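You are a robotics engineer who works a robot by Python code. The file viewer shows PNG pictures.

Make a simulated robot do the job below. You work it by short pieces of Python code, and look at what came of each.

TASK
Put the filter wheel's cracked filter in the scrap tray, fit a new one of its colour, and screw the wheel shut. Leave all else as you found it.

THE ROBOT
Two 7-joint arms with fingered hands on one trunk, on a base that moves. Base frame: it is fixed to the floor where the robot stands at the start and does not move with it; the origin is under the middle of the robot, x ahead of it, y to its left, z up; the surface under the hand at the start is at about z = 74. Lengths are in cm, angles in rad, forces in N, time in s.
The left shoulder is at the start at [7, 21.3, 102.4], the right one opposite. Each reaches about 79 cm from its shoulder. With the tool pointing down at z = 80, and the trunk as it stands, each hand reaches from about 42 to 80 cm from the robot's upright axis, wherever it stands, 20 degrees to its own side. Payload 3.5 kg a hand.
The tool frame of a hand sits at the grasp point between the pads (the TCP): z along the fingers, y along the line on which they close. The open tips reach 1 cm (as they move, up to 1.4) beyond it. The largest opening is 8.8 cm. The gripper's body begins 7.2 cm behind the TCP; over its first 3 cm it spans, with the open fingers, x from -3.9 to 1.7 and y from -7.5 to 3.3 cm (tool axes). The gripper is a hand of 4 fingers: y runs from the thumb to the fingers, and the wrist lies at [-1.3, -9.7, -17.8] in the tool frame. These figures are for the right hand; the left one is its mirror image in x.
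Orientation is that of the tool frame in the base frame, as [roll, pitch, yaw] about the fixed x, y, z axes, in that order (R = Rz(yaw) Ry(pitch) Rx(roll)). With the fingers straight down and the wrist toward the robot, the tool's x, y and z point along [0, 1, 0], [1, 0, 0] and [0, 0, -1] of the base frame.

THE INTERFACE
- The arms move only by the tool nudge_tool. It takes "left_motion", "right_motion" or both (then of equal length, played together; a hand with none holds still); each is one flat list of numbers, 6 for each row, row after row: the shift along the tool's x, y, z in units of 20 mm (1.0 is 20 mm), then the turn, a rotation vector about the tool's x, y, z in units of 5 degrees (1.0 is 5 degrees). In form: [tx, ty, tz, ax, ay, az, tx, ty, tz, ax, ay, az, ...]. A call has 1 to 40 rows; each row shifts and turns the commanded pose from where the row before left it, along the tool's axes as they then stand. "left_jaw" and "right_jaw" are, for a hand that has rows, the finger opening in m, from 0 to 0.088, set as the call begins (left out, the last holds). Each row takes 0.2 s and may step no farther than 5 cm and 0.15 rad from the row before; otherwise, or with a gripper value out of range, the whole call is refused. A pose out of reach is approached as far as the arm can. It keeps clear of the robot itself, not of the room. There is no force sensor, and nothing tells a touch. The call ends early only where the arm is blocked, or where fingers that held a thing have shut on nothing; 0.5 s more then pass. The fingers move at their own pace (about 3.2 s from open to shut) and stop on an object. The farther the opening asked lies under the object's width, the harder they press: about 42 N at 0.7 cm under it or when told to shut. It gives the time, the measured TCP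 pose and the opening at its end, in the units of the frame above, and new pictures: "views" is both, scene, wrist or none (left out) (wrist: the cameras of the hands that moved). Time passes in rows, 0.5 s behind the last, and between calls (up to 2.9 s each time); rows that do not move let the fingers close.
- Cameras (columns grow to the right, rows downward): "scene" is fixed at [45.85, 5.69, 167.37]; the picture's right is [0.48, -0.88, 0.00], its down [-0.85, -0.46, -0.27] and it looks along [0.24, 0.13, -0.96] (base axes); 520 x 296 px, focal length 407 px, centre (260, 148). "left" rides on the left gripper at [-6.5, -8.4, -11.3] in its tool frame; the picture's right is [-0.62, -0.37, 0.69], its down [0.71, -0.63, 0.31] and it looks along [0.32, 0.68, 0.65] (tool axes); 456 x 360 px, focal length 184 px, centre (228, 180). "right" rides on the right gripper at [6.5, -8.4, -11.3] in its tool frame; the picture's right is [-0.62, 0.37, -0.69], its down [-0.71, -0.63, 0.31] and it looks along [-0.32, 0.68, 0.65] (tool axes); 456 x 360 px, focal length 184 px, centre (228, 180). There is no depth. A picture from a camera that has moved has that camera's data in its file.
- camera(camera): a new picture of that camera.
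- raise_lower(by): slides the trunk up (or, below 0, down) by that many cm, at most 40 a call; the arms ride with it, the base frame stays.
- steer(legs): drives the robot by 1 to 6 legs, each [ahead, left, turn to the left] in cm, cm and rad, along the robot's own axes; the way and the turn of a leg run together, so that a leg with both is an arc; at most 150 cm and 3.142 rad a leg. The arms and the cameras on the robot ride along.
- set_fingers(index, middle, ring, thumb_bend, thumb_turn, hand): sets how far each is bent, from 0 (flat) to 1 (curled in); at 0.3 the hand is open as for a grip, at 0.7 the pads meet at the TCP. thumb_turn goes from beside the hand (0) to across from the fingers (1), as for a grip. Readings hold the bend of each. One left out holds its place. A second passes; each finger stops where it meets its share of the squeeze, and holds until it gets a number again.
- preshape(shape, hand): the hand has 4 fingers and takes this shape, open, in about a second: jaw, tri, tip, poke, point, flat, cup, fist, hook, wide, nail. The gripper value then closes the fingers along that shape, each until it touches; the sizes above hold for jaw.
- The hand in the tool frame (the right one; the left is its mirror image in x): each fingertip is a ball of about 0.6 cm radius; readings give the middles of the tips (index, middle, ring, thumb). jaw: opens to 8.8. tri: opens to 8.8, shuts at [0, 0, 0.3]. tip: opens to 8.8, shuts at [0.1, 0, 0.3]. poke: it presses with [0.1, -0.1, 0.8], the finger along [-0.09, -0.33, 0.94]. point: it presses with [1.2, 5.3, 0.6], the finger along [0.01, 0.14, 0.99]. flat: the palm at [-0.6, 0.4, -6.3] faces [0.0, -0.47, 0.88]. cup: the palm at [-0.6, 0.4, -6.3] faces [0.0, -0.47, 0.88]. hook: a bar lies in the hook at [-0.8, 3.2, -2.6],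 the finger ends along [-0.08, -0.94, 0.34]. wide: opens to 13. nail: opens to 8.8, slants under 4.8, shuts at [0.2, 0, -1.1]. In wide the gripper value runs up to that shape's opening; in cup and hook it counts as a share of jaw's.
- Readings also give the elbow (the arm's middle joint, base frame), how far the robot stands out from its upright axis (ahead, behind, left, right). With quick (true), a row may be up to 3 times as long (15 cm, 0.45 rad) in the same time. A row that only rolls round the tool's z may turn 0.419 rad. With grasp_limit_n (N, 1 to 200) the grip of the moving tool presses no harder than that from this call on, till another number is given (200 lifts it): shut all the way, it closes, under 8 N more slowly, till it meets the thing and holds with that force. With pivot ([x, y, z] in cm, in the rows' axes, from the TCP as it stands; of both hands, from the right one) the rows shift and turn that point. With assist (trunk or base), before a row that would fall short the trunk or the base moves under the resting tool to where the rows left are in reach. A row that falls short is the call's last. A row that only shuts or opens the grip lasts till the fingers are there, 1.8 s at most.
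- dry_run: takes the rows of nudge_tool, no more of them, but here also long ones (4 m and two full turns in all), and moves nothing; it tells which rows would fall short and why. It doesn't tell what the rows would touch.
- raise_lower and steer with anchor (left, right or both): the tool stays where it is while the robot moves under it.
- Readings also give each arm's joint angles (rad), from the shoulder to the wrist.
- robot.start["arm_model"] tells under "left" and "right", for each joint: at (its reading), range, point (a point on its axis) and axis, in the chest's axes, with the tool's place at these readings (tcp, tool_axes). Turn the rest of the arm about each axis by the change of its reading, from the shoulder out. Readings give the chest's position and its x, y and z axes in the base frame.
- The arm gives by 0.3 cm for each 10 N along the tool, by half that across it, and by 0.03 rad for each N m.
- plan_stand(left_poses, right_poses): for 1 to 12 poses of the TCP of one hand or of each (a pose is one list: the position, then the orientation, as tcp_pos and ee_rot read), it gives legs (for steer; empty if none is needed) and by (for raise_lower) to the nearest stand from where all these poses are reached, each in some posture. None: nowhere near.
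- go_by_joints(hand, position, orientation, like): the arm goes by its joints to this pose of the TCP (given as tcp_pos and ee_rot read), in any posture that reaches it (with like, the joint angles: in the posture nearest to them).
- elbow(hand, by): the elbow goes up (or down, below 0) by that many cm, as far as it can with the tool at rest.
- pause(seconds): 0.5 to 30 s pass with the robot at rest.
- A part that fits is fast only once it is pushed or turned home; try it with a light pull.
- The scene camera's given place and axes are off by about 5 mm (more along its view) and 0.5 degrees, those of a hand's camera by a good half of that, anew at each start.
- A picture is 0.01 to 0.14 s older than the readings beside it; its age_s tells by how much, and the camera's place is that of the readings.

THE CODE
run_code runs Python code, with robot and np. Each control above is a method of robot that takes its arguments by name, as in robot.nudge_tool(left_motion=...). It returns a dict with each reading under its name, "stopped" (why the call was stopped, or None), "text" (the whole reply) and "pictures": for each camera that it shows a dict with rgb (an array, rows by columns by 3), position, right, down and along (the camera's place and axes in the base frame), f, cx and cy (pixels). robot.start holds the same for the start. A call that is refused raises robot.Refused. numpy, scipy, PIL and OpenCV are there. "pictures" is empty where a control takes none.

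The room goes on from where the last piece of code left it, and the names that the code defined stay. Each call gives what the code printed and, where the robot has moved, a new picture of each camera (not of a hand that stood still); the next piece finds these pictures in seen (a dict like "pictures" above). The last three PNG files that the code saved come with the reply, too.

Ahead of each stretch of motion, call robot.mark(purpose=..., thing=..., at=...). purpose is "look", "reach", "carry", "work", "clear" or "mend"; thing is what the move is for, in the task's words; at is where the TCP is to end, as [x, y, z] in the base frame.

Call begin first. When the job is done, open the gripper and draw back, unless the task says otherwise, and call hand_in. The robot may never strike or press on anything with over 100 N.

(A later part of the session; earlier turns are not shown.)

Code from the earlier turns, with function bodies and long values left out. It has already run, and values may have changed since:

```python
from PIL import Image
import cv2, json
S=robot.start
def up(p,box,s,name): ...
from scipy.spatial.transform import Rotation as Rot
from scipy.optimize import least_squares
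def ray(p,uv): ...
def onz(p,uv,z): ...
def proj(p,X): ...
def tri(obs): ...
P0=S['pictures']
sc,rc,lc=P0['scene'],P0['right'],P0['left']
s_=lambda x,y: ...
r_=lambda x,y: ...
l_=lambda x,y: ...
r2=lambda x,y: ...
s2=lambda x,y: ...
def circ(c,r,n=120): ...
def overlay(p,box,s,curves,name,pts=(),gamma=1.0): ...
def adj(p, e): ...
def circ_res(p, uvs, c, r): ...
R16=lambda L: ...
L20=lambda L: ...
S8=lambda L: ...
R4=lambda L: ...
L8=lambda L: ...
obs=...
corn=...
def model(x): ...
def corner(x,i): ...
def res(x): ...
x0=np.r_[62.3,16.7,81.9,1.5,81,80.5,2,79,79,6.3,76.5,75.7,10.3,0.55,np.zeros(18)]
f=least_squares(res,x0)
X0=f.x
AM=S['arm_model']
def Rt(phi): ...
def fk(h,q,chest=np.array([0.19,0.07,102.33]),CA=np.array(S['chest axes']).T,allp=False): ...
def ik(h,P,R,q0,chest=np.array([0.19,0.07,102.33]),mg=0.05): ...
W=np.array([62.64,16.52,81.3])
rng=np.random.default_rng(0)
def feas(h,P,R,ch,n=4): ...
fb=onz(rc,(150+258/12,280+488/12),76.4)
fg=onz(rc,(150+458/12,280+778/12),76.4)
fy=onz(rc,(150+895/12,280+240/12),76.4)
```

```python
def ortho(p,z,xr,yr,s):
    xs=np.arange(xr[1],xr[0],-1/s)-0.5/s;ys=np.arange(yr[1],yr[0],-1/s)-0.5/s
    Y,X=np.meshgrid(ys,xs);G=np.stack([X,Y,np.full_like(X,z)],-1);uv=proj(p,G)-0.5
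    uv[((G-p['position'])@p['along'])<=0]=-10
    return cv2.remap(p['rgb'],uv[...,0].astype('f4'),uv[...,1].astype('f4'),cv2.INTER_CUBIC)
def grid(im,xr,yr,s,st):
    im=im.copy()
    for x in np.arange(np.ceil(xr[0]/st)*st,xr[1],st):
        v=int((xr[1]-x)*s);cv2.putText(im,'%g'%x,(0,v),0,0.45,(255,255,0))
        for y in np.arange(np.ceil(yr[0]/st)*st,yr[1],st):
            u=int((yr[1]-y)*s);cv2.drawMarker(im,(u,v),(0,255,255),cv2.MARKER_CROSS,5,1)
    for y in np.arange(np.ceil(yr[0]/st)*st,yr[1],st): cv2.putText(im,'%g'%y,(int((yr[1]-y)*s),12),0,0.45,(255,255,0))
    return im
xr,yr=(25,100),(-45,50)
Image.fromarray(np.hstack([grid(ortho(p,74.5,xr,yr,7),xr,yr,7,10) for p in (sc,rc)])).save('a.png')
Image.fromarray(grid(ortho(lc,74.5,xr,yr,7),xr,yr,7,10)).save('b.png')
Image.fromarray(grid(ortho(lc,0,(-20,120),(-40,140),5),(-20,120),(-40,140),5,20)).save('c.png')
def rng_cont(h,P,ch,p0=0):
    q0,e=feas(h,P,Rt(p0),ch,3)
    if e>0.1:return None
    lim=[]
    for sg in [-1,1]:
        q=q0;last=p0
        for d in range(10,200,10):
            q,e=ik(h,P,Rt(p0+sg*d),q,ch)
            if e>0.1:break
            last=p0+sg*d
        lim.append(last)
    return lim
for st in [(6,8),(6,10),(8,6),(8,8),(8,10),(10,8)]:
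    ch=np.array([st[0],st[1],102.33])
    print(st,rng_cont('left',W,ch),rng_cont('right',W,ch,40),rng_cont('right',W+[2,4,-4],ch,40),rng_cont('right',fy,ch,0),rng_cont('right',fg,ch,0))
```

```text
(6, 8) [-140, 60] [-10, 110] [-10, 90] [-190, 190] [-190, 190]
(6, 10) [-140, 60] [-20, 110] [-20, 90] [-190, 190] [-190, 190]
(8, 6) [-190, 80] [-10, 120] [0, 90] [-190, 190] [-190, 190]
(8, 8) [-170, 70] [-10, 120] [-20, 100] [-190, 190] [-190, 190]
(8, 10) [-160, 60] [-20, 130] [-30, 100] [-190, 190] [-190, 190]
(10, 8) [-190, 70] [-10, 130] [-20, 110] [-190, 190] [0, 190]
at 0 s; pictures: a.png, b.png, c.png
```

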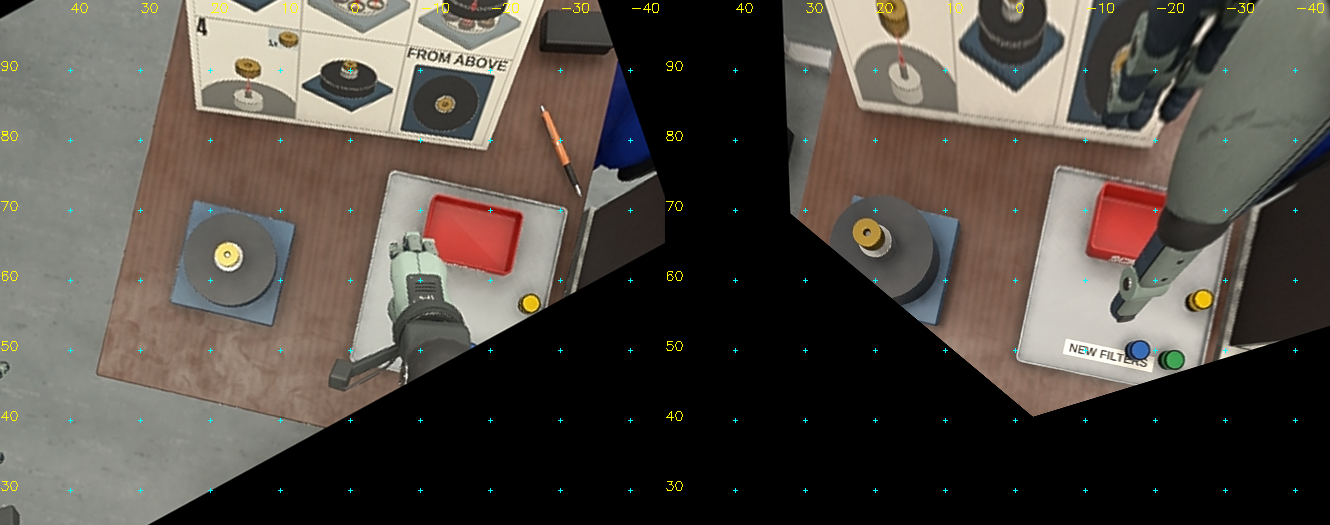

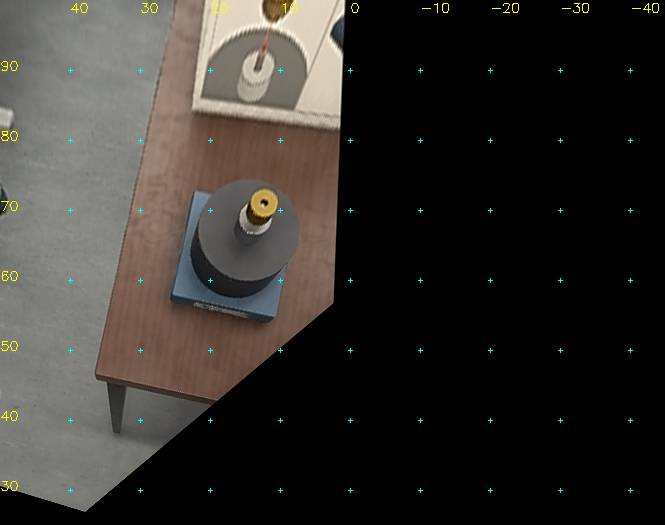

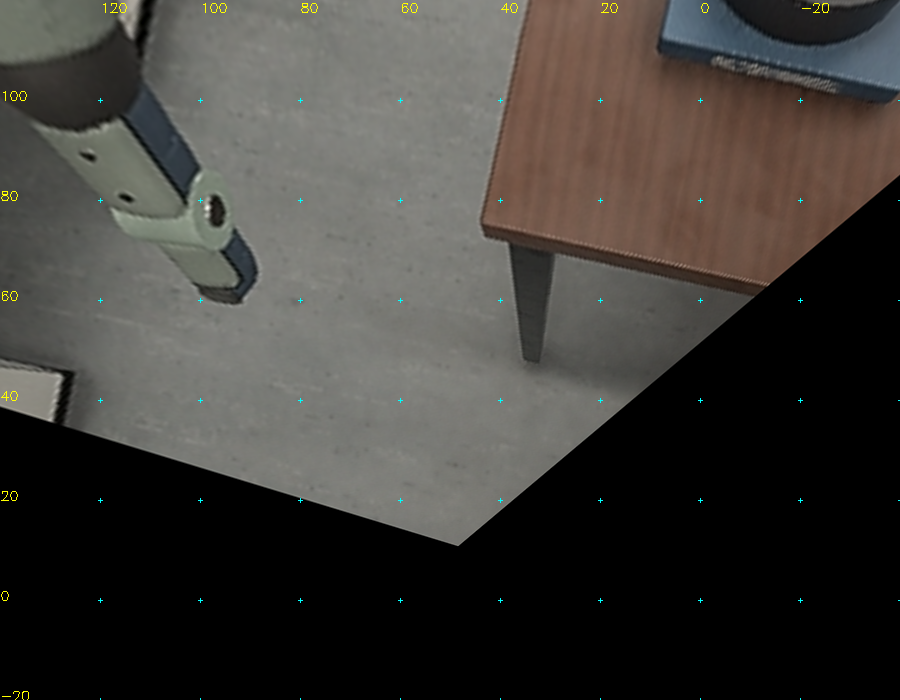

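```python
robot.mark(purpose='reach',thing="filter wheel's nut",at=[49.0,48.2,96.0])
r=robot.steer(legs=[[7,8.5,0]],anchor='right');print(r['text'])
```

```text
t: 2.8
left_tcp_pos: [49.2, 48.3, 96.09]
left_ee_rot: [-3.141, 0.002, 1.571]
left_finger_gap: 8.75
left_shape: jaw
left_bend: [0.3, 0.3, 0.3, 0.3, 0.97]
left_fingertips: [[-0.54, 4.89, 0.17], [0.87, 4.94, 0.26], [2.36, 5.04, -0.02], [-0.03, -4.99, 0.1]]
left_joint angles: [2.85, 0.0, -0.927, 2.089, -0.735, -0.278, -0.424]
left_elbow: [24.27, 32.35, 130.09]
right_tcp_pos: [56.2, -4.36, 95.18]
right_ee_rot: [-3.139, 0.002, 1.572]
right_finger_gap: 8.77
right_shape: jaw
right_bend: [0.3, 0.3, 0.3, 0.3, 0.97]
right_fingertips: [[0.59, 4.96, 0.22], [-0.96, 5.0, 0.31], [-2.28, 5.02, 0.0], [0.02, -5.01, 0.14]]
right_joint angles: [2.653, 0.417, 0.813, 2.058, 0.895, -0.106, -0.049]
right_elbow: [28.73, -22.77, 125.71]
trunk travel left (down, up): [-58.7, 25.3]
robot x, y, heading: [6.71, 8.69, 0.004]
stands out: [55.4, 26.5, 45.8, 38.4]
chest position: [7.32, 8.79, 102.38]
chest axes: [[1.0, -0.0002, -0.0026], [0.0002, 1.0, -0.0009], [0.0026, 0.0008, 1.0]]
at 3 s; pictures: scene, left
```

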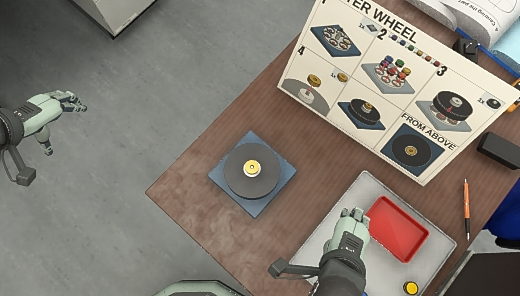

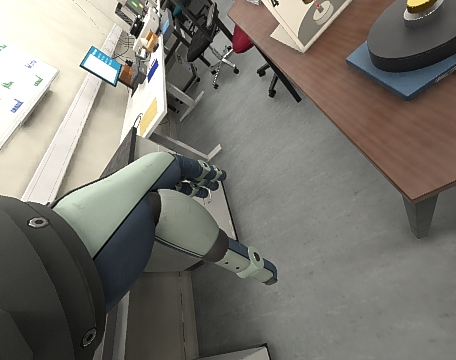

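```python
H1=dict(seen)
rr=robot.camera(camera='right');H1['right']=rr['pictures']['right']
def RR(r,h): return Rot.from_euler('xyz',r[h+'_ee_rot']).as_matrix()
for h in ['left','right']:
    for rd,p in [(S,P0[h]),(r,H1[h])]:
        R=RR(rd,h);print(h,R.T@(p['position']-rd[h+'_tcp_pos']),(R.T@np.stack([p['right'],p['down'],p['along']],1)).T.round(4).tolist())
cmd={'left':[np.array(r['left_tcp_pos']),Rt(0)],'right':[np.array(r['right_tcp_pos']),Rt(0)]}
LOG=[]
def rows_of(h,poses):
    P,R=cmd[h];out=[]
    for P2,R2 in poses:
        out+=list(R.T@(P2-P)/2.0)+list(np.degrees(Rot.from_matrix(R.T@R2).as_rotvec())/5);P,R=P2,R2
    return [float(v) for v in out]
def seg(a,b,step=3.0,ang=0.13,n=None,ease=False):
    (P,R),(P2,R2)=a,b;P2=np.array(P2,float);w=Rot.from_matrix(R.T@R2).as_rotvec()
    k=1.5 if ease else 1
    n=n or max(1,int(np.ceil(k*max(np.linalg.norm(P2-P)/step,np.linalg.norm(w)/ang))))
    ts=np.arange(1,n+1)/n
    if ease: ts=ts*ts*(3-2*ts)
    return [(P+(P2-P)*t,R@Rot.from_rotvec(w*t).as_matrix()) for t in ts]
def arc(c,off,p0,p1,dz=0,step=8.0):
    n=max(1,int(np.ceil(abs(p1-p0)/step)));o=[]
    for t in np.arange(1,n+1)/n:
        R=Rt(p0+(p1-p0)*t);o.append((np.array(c)+[0,0,dz*t]-R@off,R))
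    return o
def go(left=None,right=None,lj=None,rj=None,views='both',**kw):
    global r
    a={};n=max(len(left or []),len(right or []))
    PS={}
    for h,ps,j in [('left',left,lj),('right',right,rj)]:
        if ps:
            ps=list(ps)+[ps[-1]]*(n-len(ps));PS[h]=ps;a[h+'_motion']=rows_of(h,ps)
            if j is not None:a[h+'_jaw']=j/100
    r=robot.nudge_tool(views=views,**a,**kw)
    for h,ps in PS.items():
        cmd[h]=[np.array(ps[-1][0]),ps[-1][1]]
        print(h,'t',r['t'],'stop',r['stopped'],'cmd',cmd[h][0],'err',np.array(r[h+'_tcp_pos'])-cmd[h][0],'rot',np.degrees(Rot.from_matrix(RR(r,h)@cmd[h][1].T).as_rotvec()),'gap',r[h+'_finger_gap'],'tips',r[h+'_fingertips'])
    LOG.append((r,{h:(cmd[h][0].copy(),cmd[h][1].copy()) for h in cmd}))
    if r['stopped']: print(r['text'])
    return r
def dry(h,poses,**kw):
    d=robot.dry_run(**{h+'_motion':rows_of(h,poses)},**kw);print(d['text']);return d
def hold(h,n=1): return [(cmd[h][0].copy(),cmd[h][1])]*n
ps=seg(cmd['left'],(W+[0,0,6],Rt(-130)),n=6)+[(W,Rt(-130))]+arc(W,np.zeros(3),-130,80,step=10)
d=dry('left',ps)
ps=seg(cmd['left'],(W+[0,0,6],Rt(-110)),n=6)+[(W,Rt(-110))]+arc(W,np.zeros(3),-110,-180,step=10)
d=dry('left',ps)
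```

```text
left [ -6.52  -8.21 -11.22] [[-0.6194, -0.3681, 0.6934], [0.7147, -0.6299, 0.3041], [0.3249, 0.684, 0.6534]]
left [ -6.44  -8.2  -11.33] [[-0.6194, -0.3701, 0.6925], [0.7148, -0.6305, 0.3025], [0.3246, 0.6824, 0.6549]]
right [  6.45  -8.59 -11.4 ] [[-0.6205, 0.368, -0.6925], [-0.7142, -0.6297, 0.3055], [-0.3236, 0.6842, 0.6536]]
right [  6.51  -8.7  -11.38] [[-0.6208, 0.3668, -0.6928], [-0.7131, -0.6313, 0.3049], [-0.3256, 0.6834, 0.6535]]
left hand would fall short: row 6, 28 (row 6: the arm would meet the robot's body; short by 3.0 cm and 0.192 rad; the last pose is in reach with the trunk moved by 15.0 cm; with assist the robot looks for a place from which the rows are in reach)
left fingertips at the last pose, as now bent (base frame): [[63.9, 21.2, 81.2], [62.6, 21.6, 81.1], [61.2, 21.8, 81.4], [61.7, 11.6, 81.3]]
left hand would fall short: row 13, 14 (row 13: joint 6 at its end (1 is at the shoulder); short by 0.3 cm and 0.105 rad; no clear posture reaches the last pose from here; it does with the base 10.0 cm ahead and 0.0 to the left; it does with the tool turned by [0.0, -0.524, 0.0] rad about the base axes; with assist the robot looks for a place from which the rows are in reach)
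left fingertips at the last pose, as now bent (base frame): [[57.7, 17.0, 81.2], [57.6, 15.6, 81.1], [57.6, 14.2, 81.4], [67.6, 16.5, 81.3]]
at 3 s; pictures: scene
```

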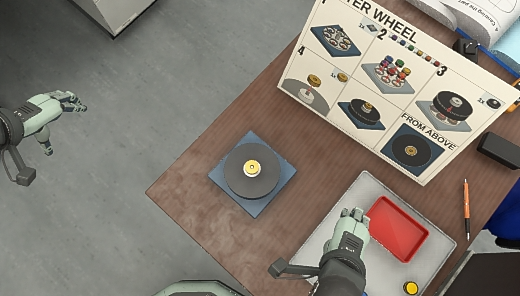

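```python
tgt=(W+[0,0,4.5],Rt(-110))
ps=seg(cmd['left'],tgt,ease=True,ang=0.14);print(len(ps))
d=dry('left',ps)
if 'fall short' not in d['text']:
    robot.mark(purpose='reach',thing="filter wheel's nut",at=[62.6,16.5,81.9])
    r=robot.preshape(shape='tri',hand='left');print(r['left_fingertips'],r['left_bend'])
    go(left=ps,lj=4.6)
```

```text
21
every row is in reach
left fingertips at the last pose, as now bent (base frame): [[60.4, 12.1, 85.7], [61.7, 11.5, 85.6], [63.0, 11.0, 85.9], [64.3, 21.2, 85.8]]
[[-0.67, 4.92, 0.21], [0.67, 4.95, 0.28], [2.07, -0.63, -4.4], [-0.03, -4.99, 0.1]] [0.31, 0.3, 0.93, 0.3, 0.97]
left t 8.8 stop None cmd [62.64 16.52 85.8 ] err [-0.1  -0.06  0.16] rot [-0.08  0.39  0.18] gap 4.53 tips [[-0.67, 2.91, 0.42], [0.65, 2.83, 0.26], [2.14, -0.61, -4.6], [0.0, -2.93, 0.27]]
at 9 s; pictures: scene, left
```

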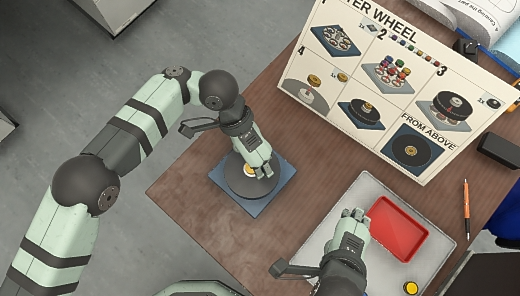

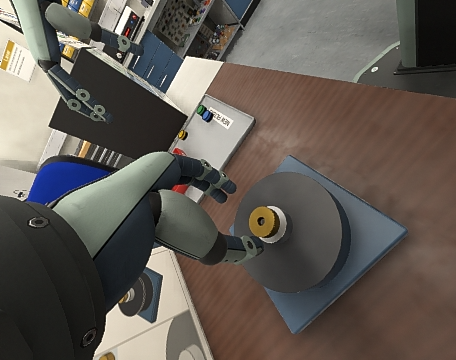

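```python
H2=dict(seen);H2['right']=robot.camera(camera='right')['pictures']['right']
R=RR(r,'left');p=H2['left'];print(R.T@(p['position']-r['left_tcp_pos']),cmd['left'][1].T@(p['position']-cmd['left'][0]),(cmd['left'][1].T@np.stack([p['right'],p['down'],p['along']],1)).T.round(4).tolist())
print(r['left_joint angles'],r['chest position'])
M=model(X0)
cur=[circ(*M[k]) for k in M]
overlay(adj(H2['left'],X0[26:32]),(200,145,420,340),5,cur,'a.png',pts=[corner(X0,i) for i in range(4)],gamma=0.7)
overlay(adj(H1['left'],X0[26:32]),(336,0,456,110),8,cur,'b.png',pts=[corner(X0,i) for i in range(4)],gamma=0.7)
tips=[cmd['left'][0]+cmd['left'][1]@np.array(t) for t in r['left_fingertips']]
overlay(adj(H2['right'],X0[20:26]),(0,0,160,180),6,cur,'c.png',pts=tips,gamma=0.7)
```

```text
[ -6.33  -8.47 -11.34] [ -6.36  -8.4  -11.51] [[-0.6259, -0.3655, 0.689], [0.7108, -0.6308, 0.3113], [0.3207, 0.6846, 0.6545]]
[1.913, 0.103, 0.176, 0.756, -1.215, -1.143, -0.796] [7.44, 8.62, 102.39]
at 9 s; pictures: a.png, b.png, c.png
```

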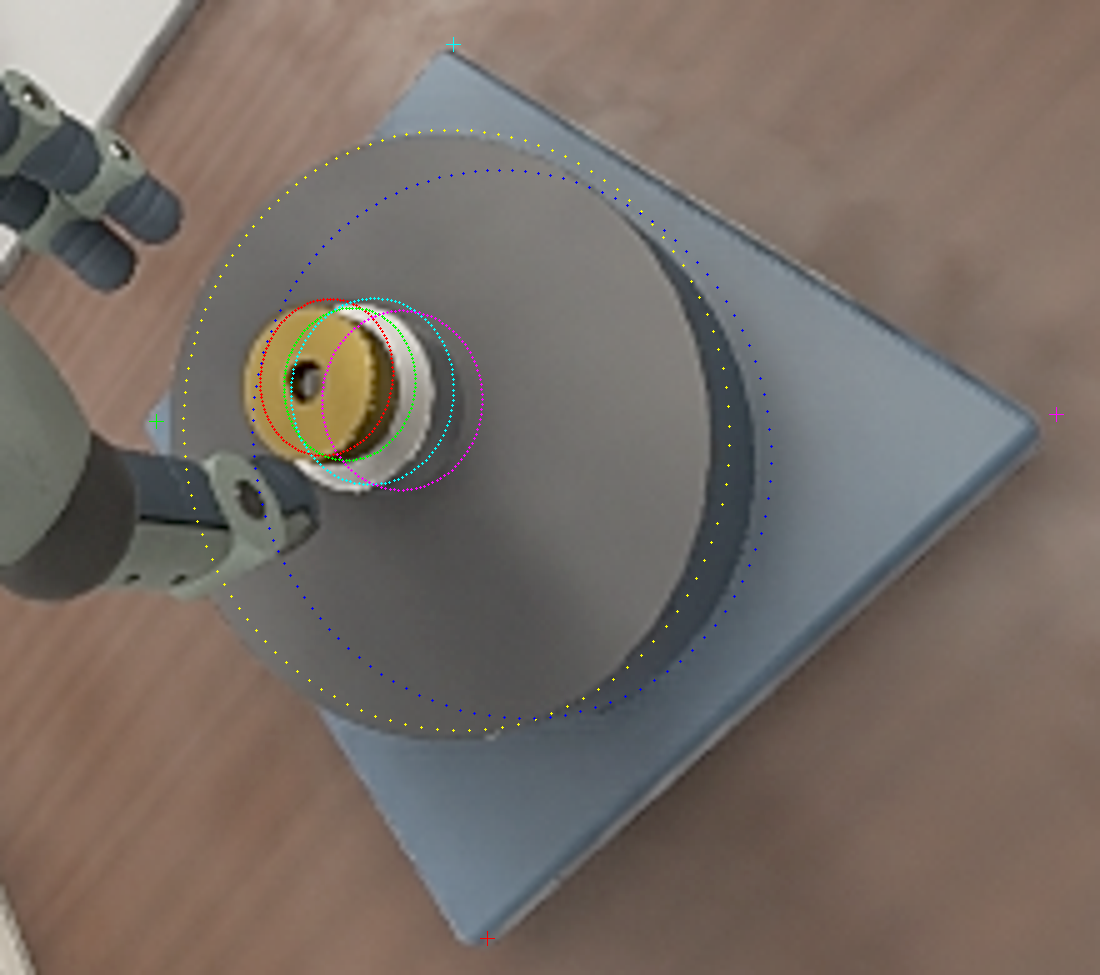

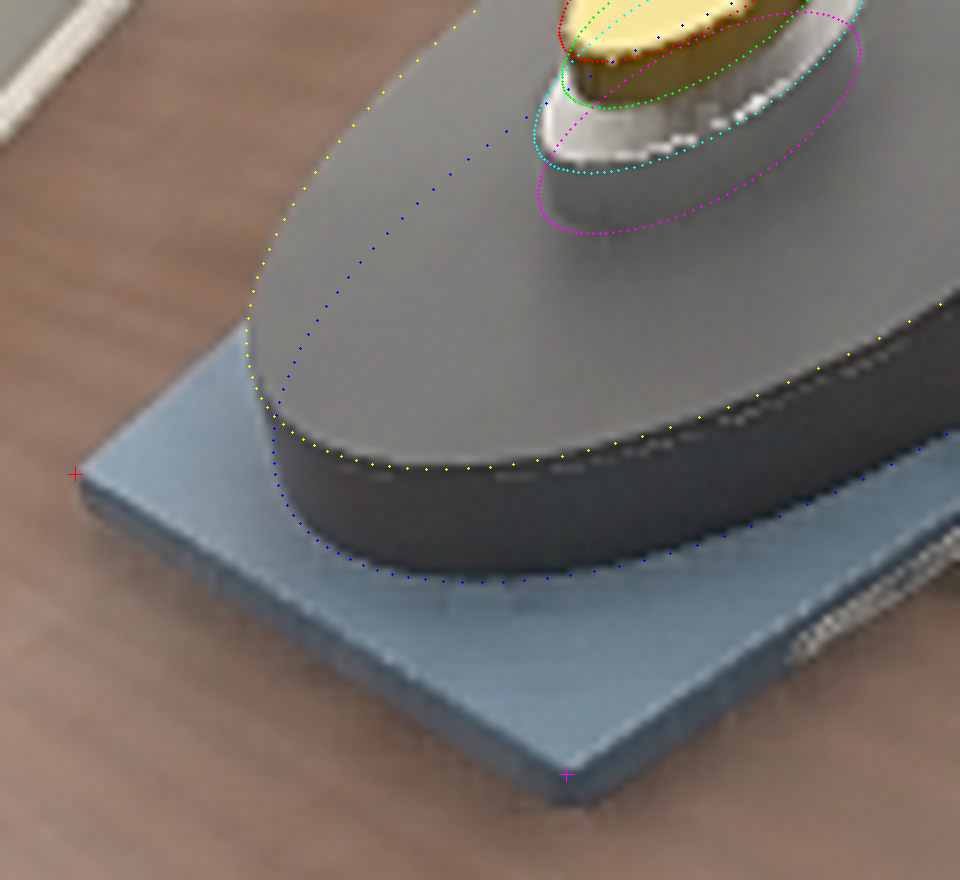

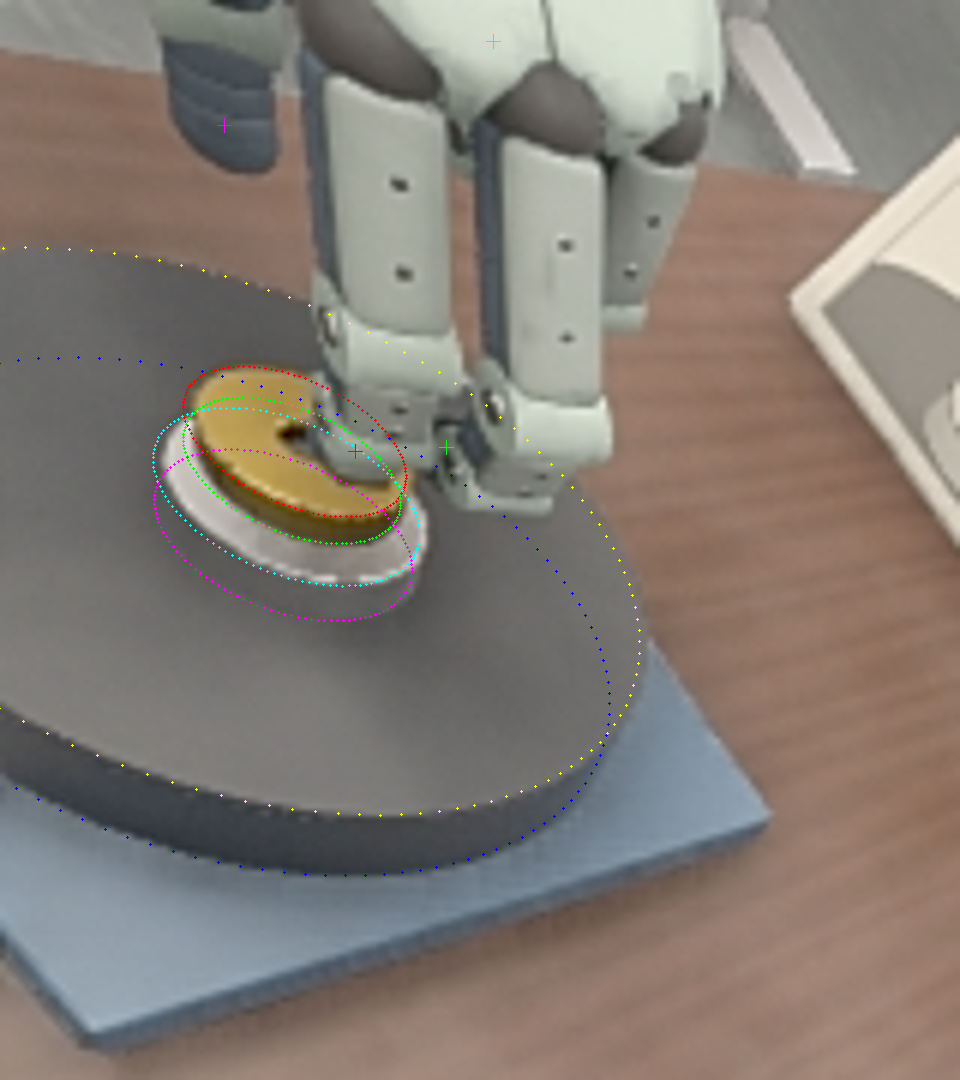

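```python
from scipy.ndimage import map_coordinates
def find_edges(p,Xs,Ts,w=1.5,thr=6):
    # Xs 3D points, Ts tangents -> (idx, uv, normal)
    img=p['rgb'].astype(float);uv=proj(p,Xs);t=proj(p,Xs+1e-3*Ts)-uv;t/=np.linalg.norm(t,axis=1)[:,None];n=np.stack([t[:,1],-t[:,0]],1)
    ss=np.arange(-w,w+1e-6,0.1);out=[]
    for i in range(len(Xs)):
        if not(3<uv[i,0]<img.shape[1]-3 and 3<uv[i,1]<img.shape[0]-3):continue
        q=uv[i]+ss[:,None]*n[i]-0.5
        g=0
        for c in range(3):
            if '_sp' not in p: 
                from scipy.ndimage import spline_filter
                p['_sp']=[spline_filter(img[...,k]) for k in range(3)]
            f=lambda q:map_coordinates(p['_sp'][c],[q[:,1],q[:,0]],order=3,prefilter=False)
            g=g+(sum(f(q+0.5*n[i]+k*t[i])-f(q-0.5*n[i]+k*t[i]) for k in(-0.8,0,0.8))/3)**2
        g=np.sqrt(g);j=g.argmax()
        if 0<j<len(ss)-1 and g[j]>thr: out.append((i,uv[i]+ss[j]*n[i],n[i]))
    return np.array([o[0] for o in out],int),np.array([o[1] for o in out]).reshape(-1,2),np.array([o[2] for o in out]).reshape(-1,2)
def cpts(c,r,a): return np.stack([c[0]+r*np.cos(a),c[1]+r*np.sin(a),np.full(len(a),c[2])],-1),np.stack([-np.sin(a),np.cos(a),0*a],-1)
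def hidden(p,Xs,discs):
    o=np.array(p['position']);m=np.zeros(len(Xs),bool)
    for c,rad in discs:
        t=(c[2]-Xs[:,2])/(o[2]-Xs[:,2]);Y=Xs+(o-Xs)*t[:,None]
        m|=(t>1e-3)&(np.hypot(Y[:,0]-c[0],Y[:,1]-c[1])<rad+0.2)
    return m
def geom(x):
    M=model(x);G={}
    for k in ['nutT','nutB','knobT','covT','covB']:
        G[k]=cpts(*M[k],np.linspace(0,2*np.pi,60 if 'cov' in k else 40,endpoint=False))
    for i in range(4):
        a,b=corner(x,i),corner(x,i+1);t=np.linspace(.05,.95,20)[:,None];G['e%d'%i]=(a+(b-a)*t,np.tile((b-a)/14.7,(20,1)))
    return G
views=[('s',sc),('r',rc),('l',lc),('l',H1['left']),('l',H2['left']),('r',H1['right'])]
ci=dict(s=slice(14,20),r=slice(20,26),l=slice(26,32))
L5=lambda L:[np.array([200+x/5,145+y/5]) for x,y in L]
def res2(x):
    cam=adj(H2['left'],x[26:32]);M=model(x);o=list(res(x))
    for k,L in dict(nutT=[(243,385),(312,305),(376,385),(315,462)],knobT=[(436,400),(360,304),(350,491)],covT=[(170,420),(440,133),(710,430),(440,740)],covB=[(753,460)]).items(): o+=list(circ_res(cam,L5(L),*M[k])/0.3)
    for i,uv in zip([2,3,0,1],L5([(446,48),(1037,422),(470,940),(146,424)])): o+=list((proj(cam,corner(x,i))-uv)/0.7)
    return np.array(o)
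X1=least_squares(res2,X0).x;print(X1[:14],X1[14:].reshape(3,6)*[1,1,1,57,57,57])
x=np.r_[X1,np.zeros(6*len(views))]
camv=lambda x,j:adj(adj(views[j][1],x[ci[views[j][0]]]),x[32+6*j:38+6*j])
for it in range(3):
    G=geom(x);M=model(x);E=[]
    for j in range(len(views)):
        cam=camv(x,j)
        for k,(Xs,Ts) in G.items():
            vis=np.where(~hidden(cam,Xs,[M[m] for m in M if m!='knobB']))[0]
            if len(vis)==0:continue
            idx,uv,n=find_edges(cam,Xs[vis],Ts[vis],1.5 if it==0 else 1.0)
            if len(idx):E.append((j,k,vis[idx],uv,n))
    def res3(x):
        G=geom(x);cams=[camv(x,j) for j in range(len(views))];o=[]
        for j,k,idx,uv,n in E:
            e=((proj(cams[j],G[k][0][idx])-uv)*n).sum(1)/(0.4 if k[0]!='e' else 0.8);o.append(np.sign(e)*np.sqrt(np.log1p(e*e)))
        o+=[x[14:17]/0.4,x[17:20]/0.006,x[20:23]/0.2,x[23:26]/0.004,x[26:29]/0.2,x[29:32]/0.004,[x[7]-x[8]],(x[32:].reshape(-1,6)/[.03,.03,.03,.001,.001,.001]).ravel()]
        return np.concatenate(o)
    f=least_squares(res3,x);x=f.x
    print(x[:14],np.sqrt(np.mean(f.fun**2)))
X2=x;print(x[14:].reshape(-1,6)*[1,1,1,57,57,57]);print(np.sqrt(np.diag(np.linalg.inv(f.jac.T@f.jac)))[:14])
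M=model(X2);cur=[circ(*M[k]) for k in M]
MOUNT={'left':(np.array([-6.5,-8.4,-11.3]),Rot.from_matrix(np.array([[-0.6200,-0.3683,0.6928],[0.7143,-0.6303,0.3042],[0.3247,0.6835,0.6538]]).T).as_matrix()),
       'right':(np.array([6.5,-8.4,-11.3]),Rot.from_matrix(np.array([[-0.6200,0.3683,-0.6928],[-0.7143,-0.6303,0.3042],[-0.3247,0.6835,0.6538]]).T).as_matrix())}
def tcp_cam(h,p):
    R=np.stack([p['right'],p['down'],p['along']],1)@MOUNT[h][1].T;return p['position']-R@MOUNT[h][0],R
Pt,Rr=tcp_cam('left',H2['left']);print(Pt,np.degrees(Rot.from_matrix(Rr@cmd['left'][1].T).as_rotvec()))
print(tcp_cam('left',lc)[0],tcp_cam('left',H1['left'])[0],tcp_cam('right',rc)[0],tcp_cam('right',H1['right'])[0],tcp_cam('right',H2['right'])[0],r['right_tcp_pos'])
overlay(camv(X2,4),(190,160,310,280),9,cur,'a.png',pts=[Pt+Rr@np.array(t) for t in r['left_fingertips']],gamma=0.7)
```

```text
[62.58 16.39 81.94  1.54 81.1  80.28  1.93 79.04 78.94  6.3  75.95 75.6  10.35  0.57] [[ 0.19 -0.1   0.45  0.05  0.06 -0.48]
 [ 0.06 -0.16  0.2  -0.25  0.43 -0.17]
 [ 0.13 -0.11 -0.31  0.27  0.19  0.02]]
[62.55 16.4  82.04  1.51 81.06 80.42  1.9  79.08 79.08  6.31 76.06 75.78 10.36  0.57] 0.5248775200059396
[62.56 16.42 82.03  1.5  81.03 80.4   1.9  79.06 79.06  6.31 76.04 75.75 10.37  0.56] 0.45002714068874144
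[62.56 16.42 82.03  1.5  81.03 80.41  1.9  79.06 79.06  6.31 76.04 75.75 10.37  0.56] 0.4456321711444034
[[ 0.31 -0.12  0.05  0.07  0.   -0.22]
 [ 0.04 -0.12  0.39 -0.15  0.05  0.07]
 [ 0.14 -0.17 -0.36  0.18  0.12  0.03]
 [ 0.   -0.    0.    0.    0.   -0.01]
 [ 0.01 -0.01  0.01 -0.    0.02  0.02]
 [-0.02  0.   -0.01  0.01 -0.01 -0.01]
 [ 0.01 -0.    0.   -0.    0.03  0.02]
 [ 0.01 -0.   -0.    0.   -0.01 -0.  ]
 [-0.01  0.01  0.   -0.01 -0.02 -0.02]]
[0.08 0.06 0.17 0.01 0.17 0.17 0.01 1.02 0.17 0.02 0.18 0.18 0.04 0.  ]
[62.7  16.48 85.98] [0.01 0.47 0.1 ]
[42.36 39.71 95.98] [49.38 48.36 96.11] [55.83 -4.53 95.21] [55.9  -4.36 95.26] [55.97 -4.48 95.2 ] [56.06, -4.39, 95.25]
at 9 s; pictures: a.png
```

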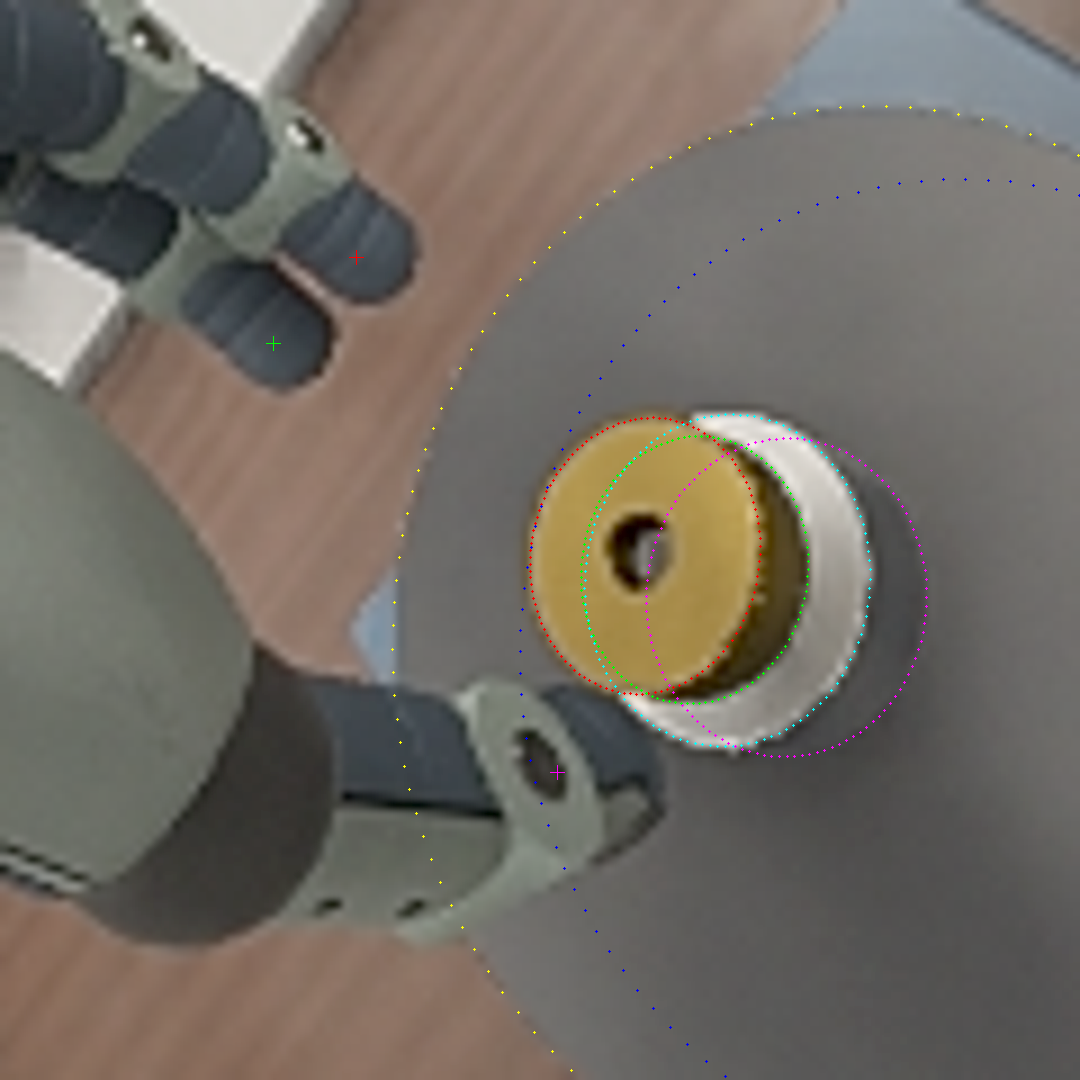

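```python
C=np.array([62.48,16.44,81.6]);Z3=np.zeros(3)
ps=seg(cmd['left'],(C,Rt(-120)),n=6,ease=True)
d=dry('left',ps+arc(C,Z3,-120,70))
robot.mark(purpose='reach',thing="filter wheel's nut",at=C.tolist())
go(left=ps,lj=4.0,views='none')
go(left=hold('left',2),lj=2.0,grasp_limit_n=25)
H3=dict(r['pictures']);H3['right']=robot.camera(camera='right')['pictures']['right']
EL=X2[26:32];ER=X2[20:26];ES=X2[14:20]
print(tcp_cam('left',H3['left'])[0])
overlay(adj(H3['left'],EL),(170,140,310,280),7,cur,'a.png',gamma=0.7)
overlay(adj(H3['right'],ER),(0,0,160,180),6,[],'c.png',gamma=0.7)
```

```text
every row is in reach
left fingertips at the last pose, as now bent (base frame): [[64.1, 18.9, 81.3], [62.7, 19.4, 81.4], [60.2, 16.6, 86.3], [61.4, 13.6, 81.4]]
left t 10.3 stop None cmd [62.48 16.44 81.6 ] err [-0.13 -0.11  0.03] rot [-0.16  0.36  0.03] gap 3.97 tips [[-0.83, 2.58, 0.26], [0.7, 2.6, 0.34], [2.14, -0.61, -4.6], [-0.07, -2.65, 0.18]]
left t 12.0 stop None cmd [62.48 16.44 81.6 ] err [-0.1   0.    0.14] rot [-0.24  0.34  0.15] gap 2.14 tips [[-0.72, 1.46, 0.28], [0.82, 1.56, 0.29], [2.09, -0.58, -5.26], [-0.02, -1.92, 0.22]]
[62.42 16.37 81.68]
at 12 s; pictures: scene, left, a.png, c.png
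```

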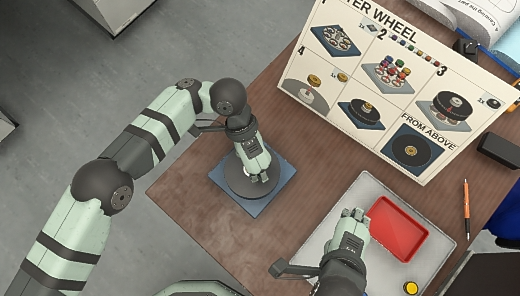

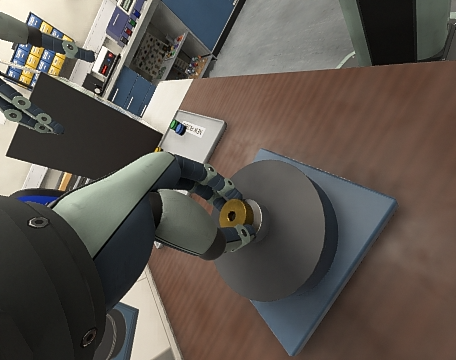

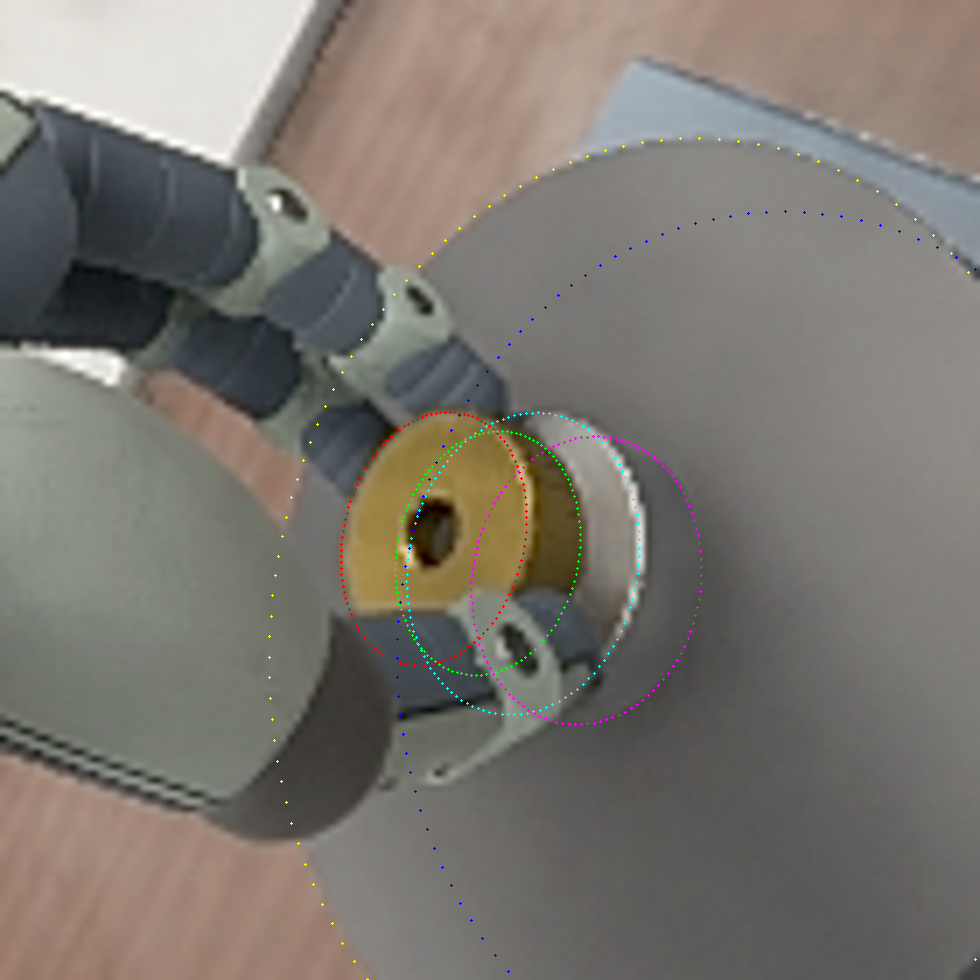

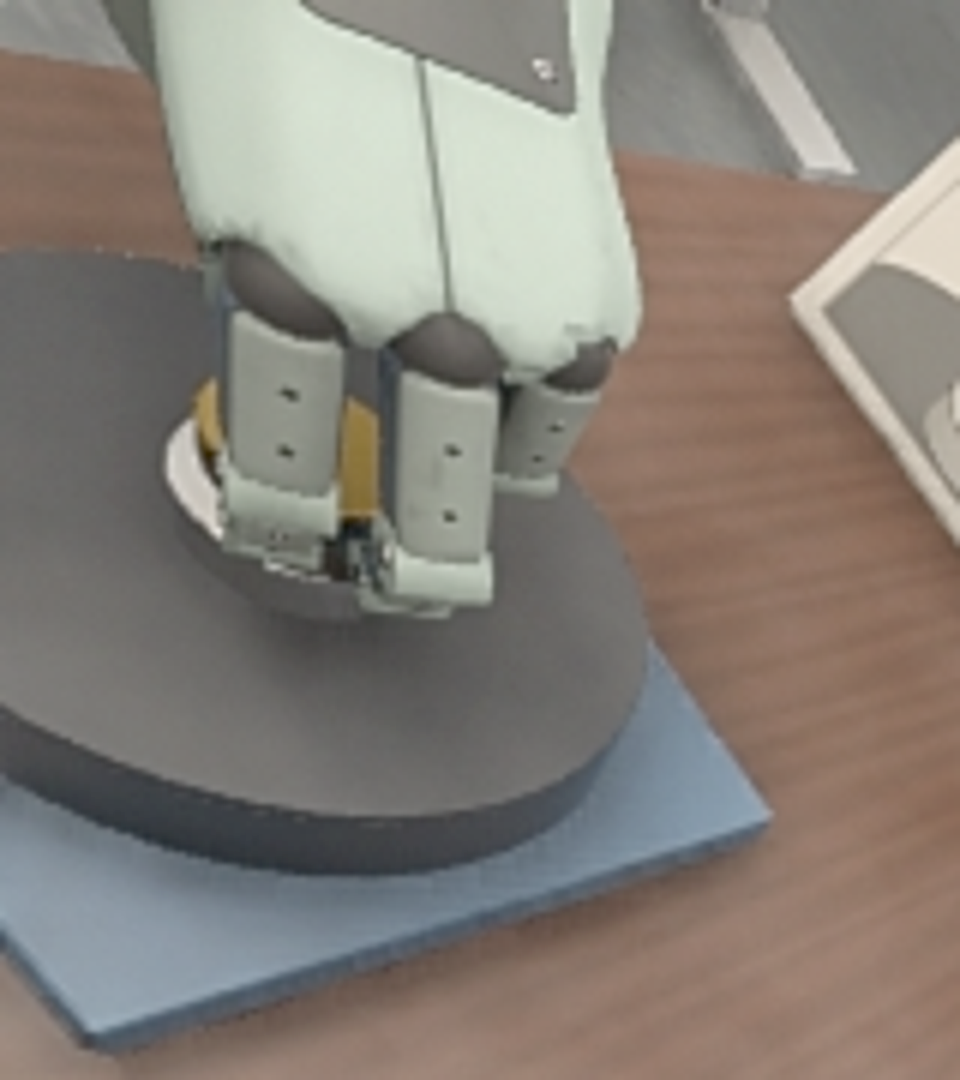

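```python
def ball(p,c,rad=0.6):
    v=c-p['position'];v/=np.linalg.norm(v);a=np.cross(v,[0,0,1.]);a/=np.linalg.norm(a);b=np.cross(v,a);t=np.linspace(0,2*np.pi,40)[:,None]
    return c+rad*(a*np.cos(t)+b*np.sin(t))
def tipballs(h,p,rd,cam):
    Pt,Rr=tcp_cam(h,p);return [ball(cam,Pt+Rr@np.array(rd[h+'_fingertips'][i])) for i in(0,1,3)]
cam=adj(H3['left'],EL)
overlay(cam,(195,170,275,260),11,tipballs('left',H3['left'],r,cam),'a.png',gamma=0.6)
cam=adj(H2['left'],EL)
overlay(cam,(195,170,275,270),11,tipballs('left',H2['left'],LOG[0][0],cam),'b.png',gamma=0.6)
print(r['text'])
```

```text
t: 12.0
left_tcp_pos: [62.38, 16.44, 81.74]
left_ee_rot: [3.135, 0.003, -0.521]
left_finger_gap: 2.14
left_shape: tri
left_bend: [0.63, 0.61, 1.0, 0.58, 1.0]
left_fingertips: [[-0.72, 1.46, 0.28], [0.82, 1.56, 0.29], [2.09, -0.58, -5.26], [-0.02, -1.92, 0.22]]
left_joint angles: [1.752, 0.106, 0.337, 0.627, -1.127, -1.34, -0.99]
left_elbow: [43.49, 31.87, 104.91]
right_tcp_pos: [56.08, -4.35, 95.24]
right_ee_rot: [-3.139, 0.002, 1.572]
right_finger_gap: 8.77
right_shape: jaw
right_bend: [0.3, 0.3, 0.3, 0.3, 0.97]
right_fingertips: [[0.59, 4.96, 0.22], [-0.96, 5.0, 0.31], [-2.28, 5.02, 0.0], [0.02, -5.01, 0.14]]
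right_joint angles: [2.656, 0.419, 0.813, 2.061, 0.897, -0.108, -0.047]
right_elbow: [28.94, -22.54, 126.0]
left joints allow a turn about the tool's z of: [0.0, -1.047]
trunk travel left (down, up): [-58.7, 25.3]
robot x, y, heading: [6.7, 8.68, 0.004]
stands out: [67.1, 26.5, 29.6, 38.5]
chest position: [7.47, 8.66, 102.39]
chest axes: [[1.0, -0.0001, -0.0039], [0.0001, 1.0, -0.0003], [0.0039, 0.0003, 1.0]]
at 12 s; pictures: a.png, b.png
```

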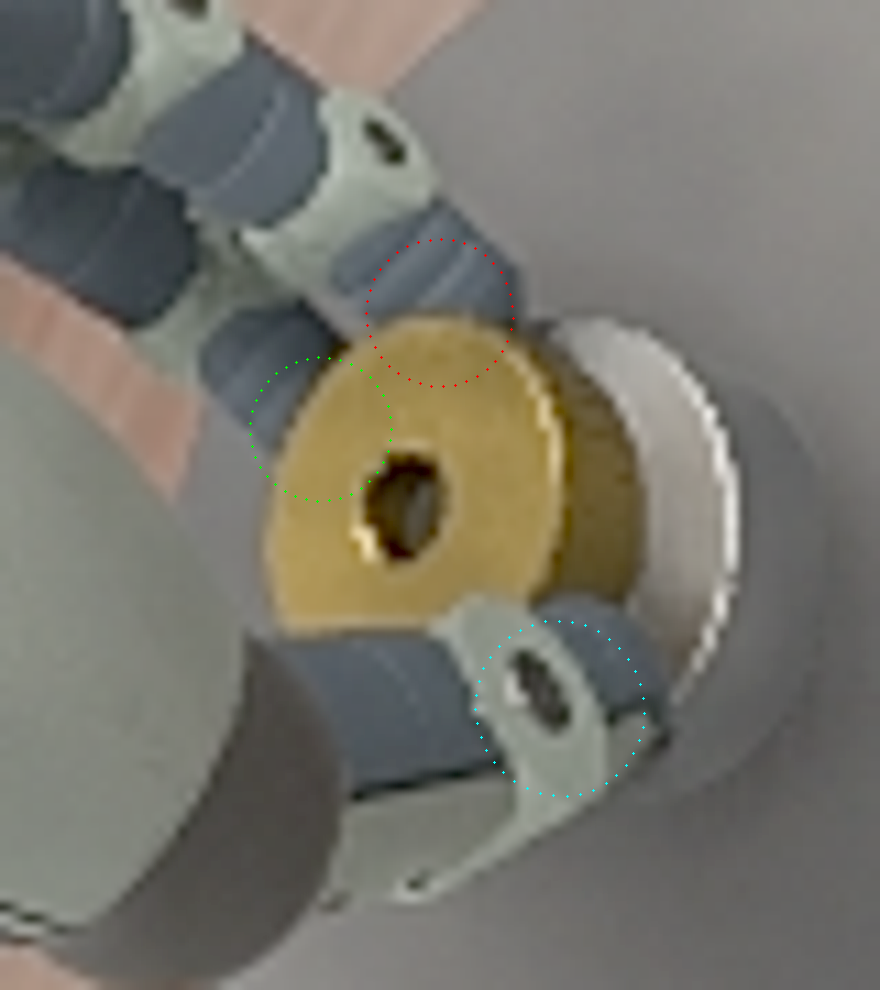

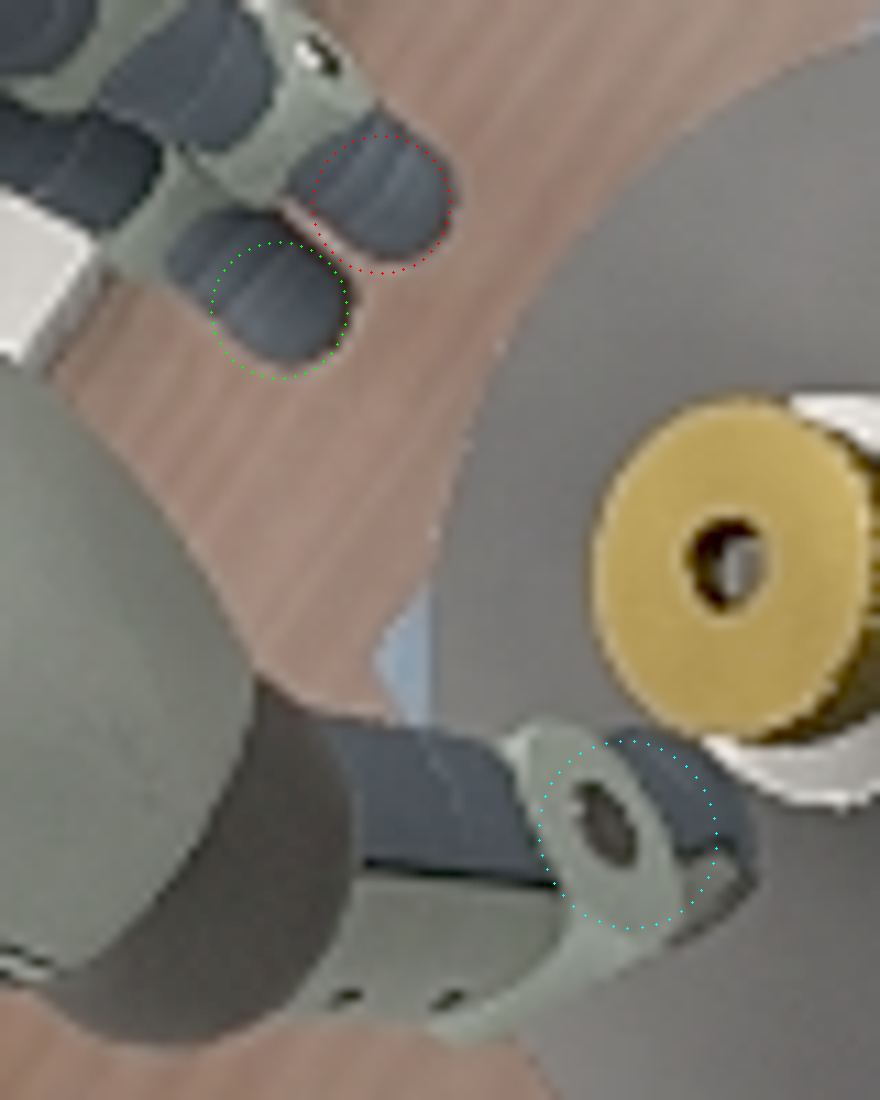

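```python
robot.mark(purpose='work',thing="filter wheel's nut",at=C.tolist())
go(left=arc(C,Z3,-120,-100,step=5),lj=1.4)
H4=dict(r['pictures']);H4['right']=robot.camera(camera='right')['pictures']['right']
print(tcp_cam('left',H4['left'])[0],[ (k,v) for k,v in r.items() if 'allow' in k])
G=geom(X2);allc=[G[k][0] for k in G]
overlay(adj(H4['left'],EL),(170,130,410,360),4,allc,'a.png',gamma=0.7)
overlay(adj(H4['right'],ER),(0,0,160,180),5,allc,'c.png',gamma=0.7)
```

```text
left t 13.6 stop None cmd [62.48 16.44 81.6 ] err [-0.11 -0.04  0.18] rot [-0.08  0.42 -0.08] gap 1.89 tips [[-0.73, 1.41, 0.33], [0.86, 1.57, 0.32], [2.08, -0.44, -5.47], [-0.01, -1.79, 0.21]]
[62.47 16.35 81.62] [("left joints allow a turn about the tool's z of", [0.349, -1.047])]
at 14 s; pictures: scene, left, a.png, c.png
```

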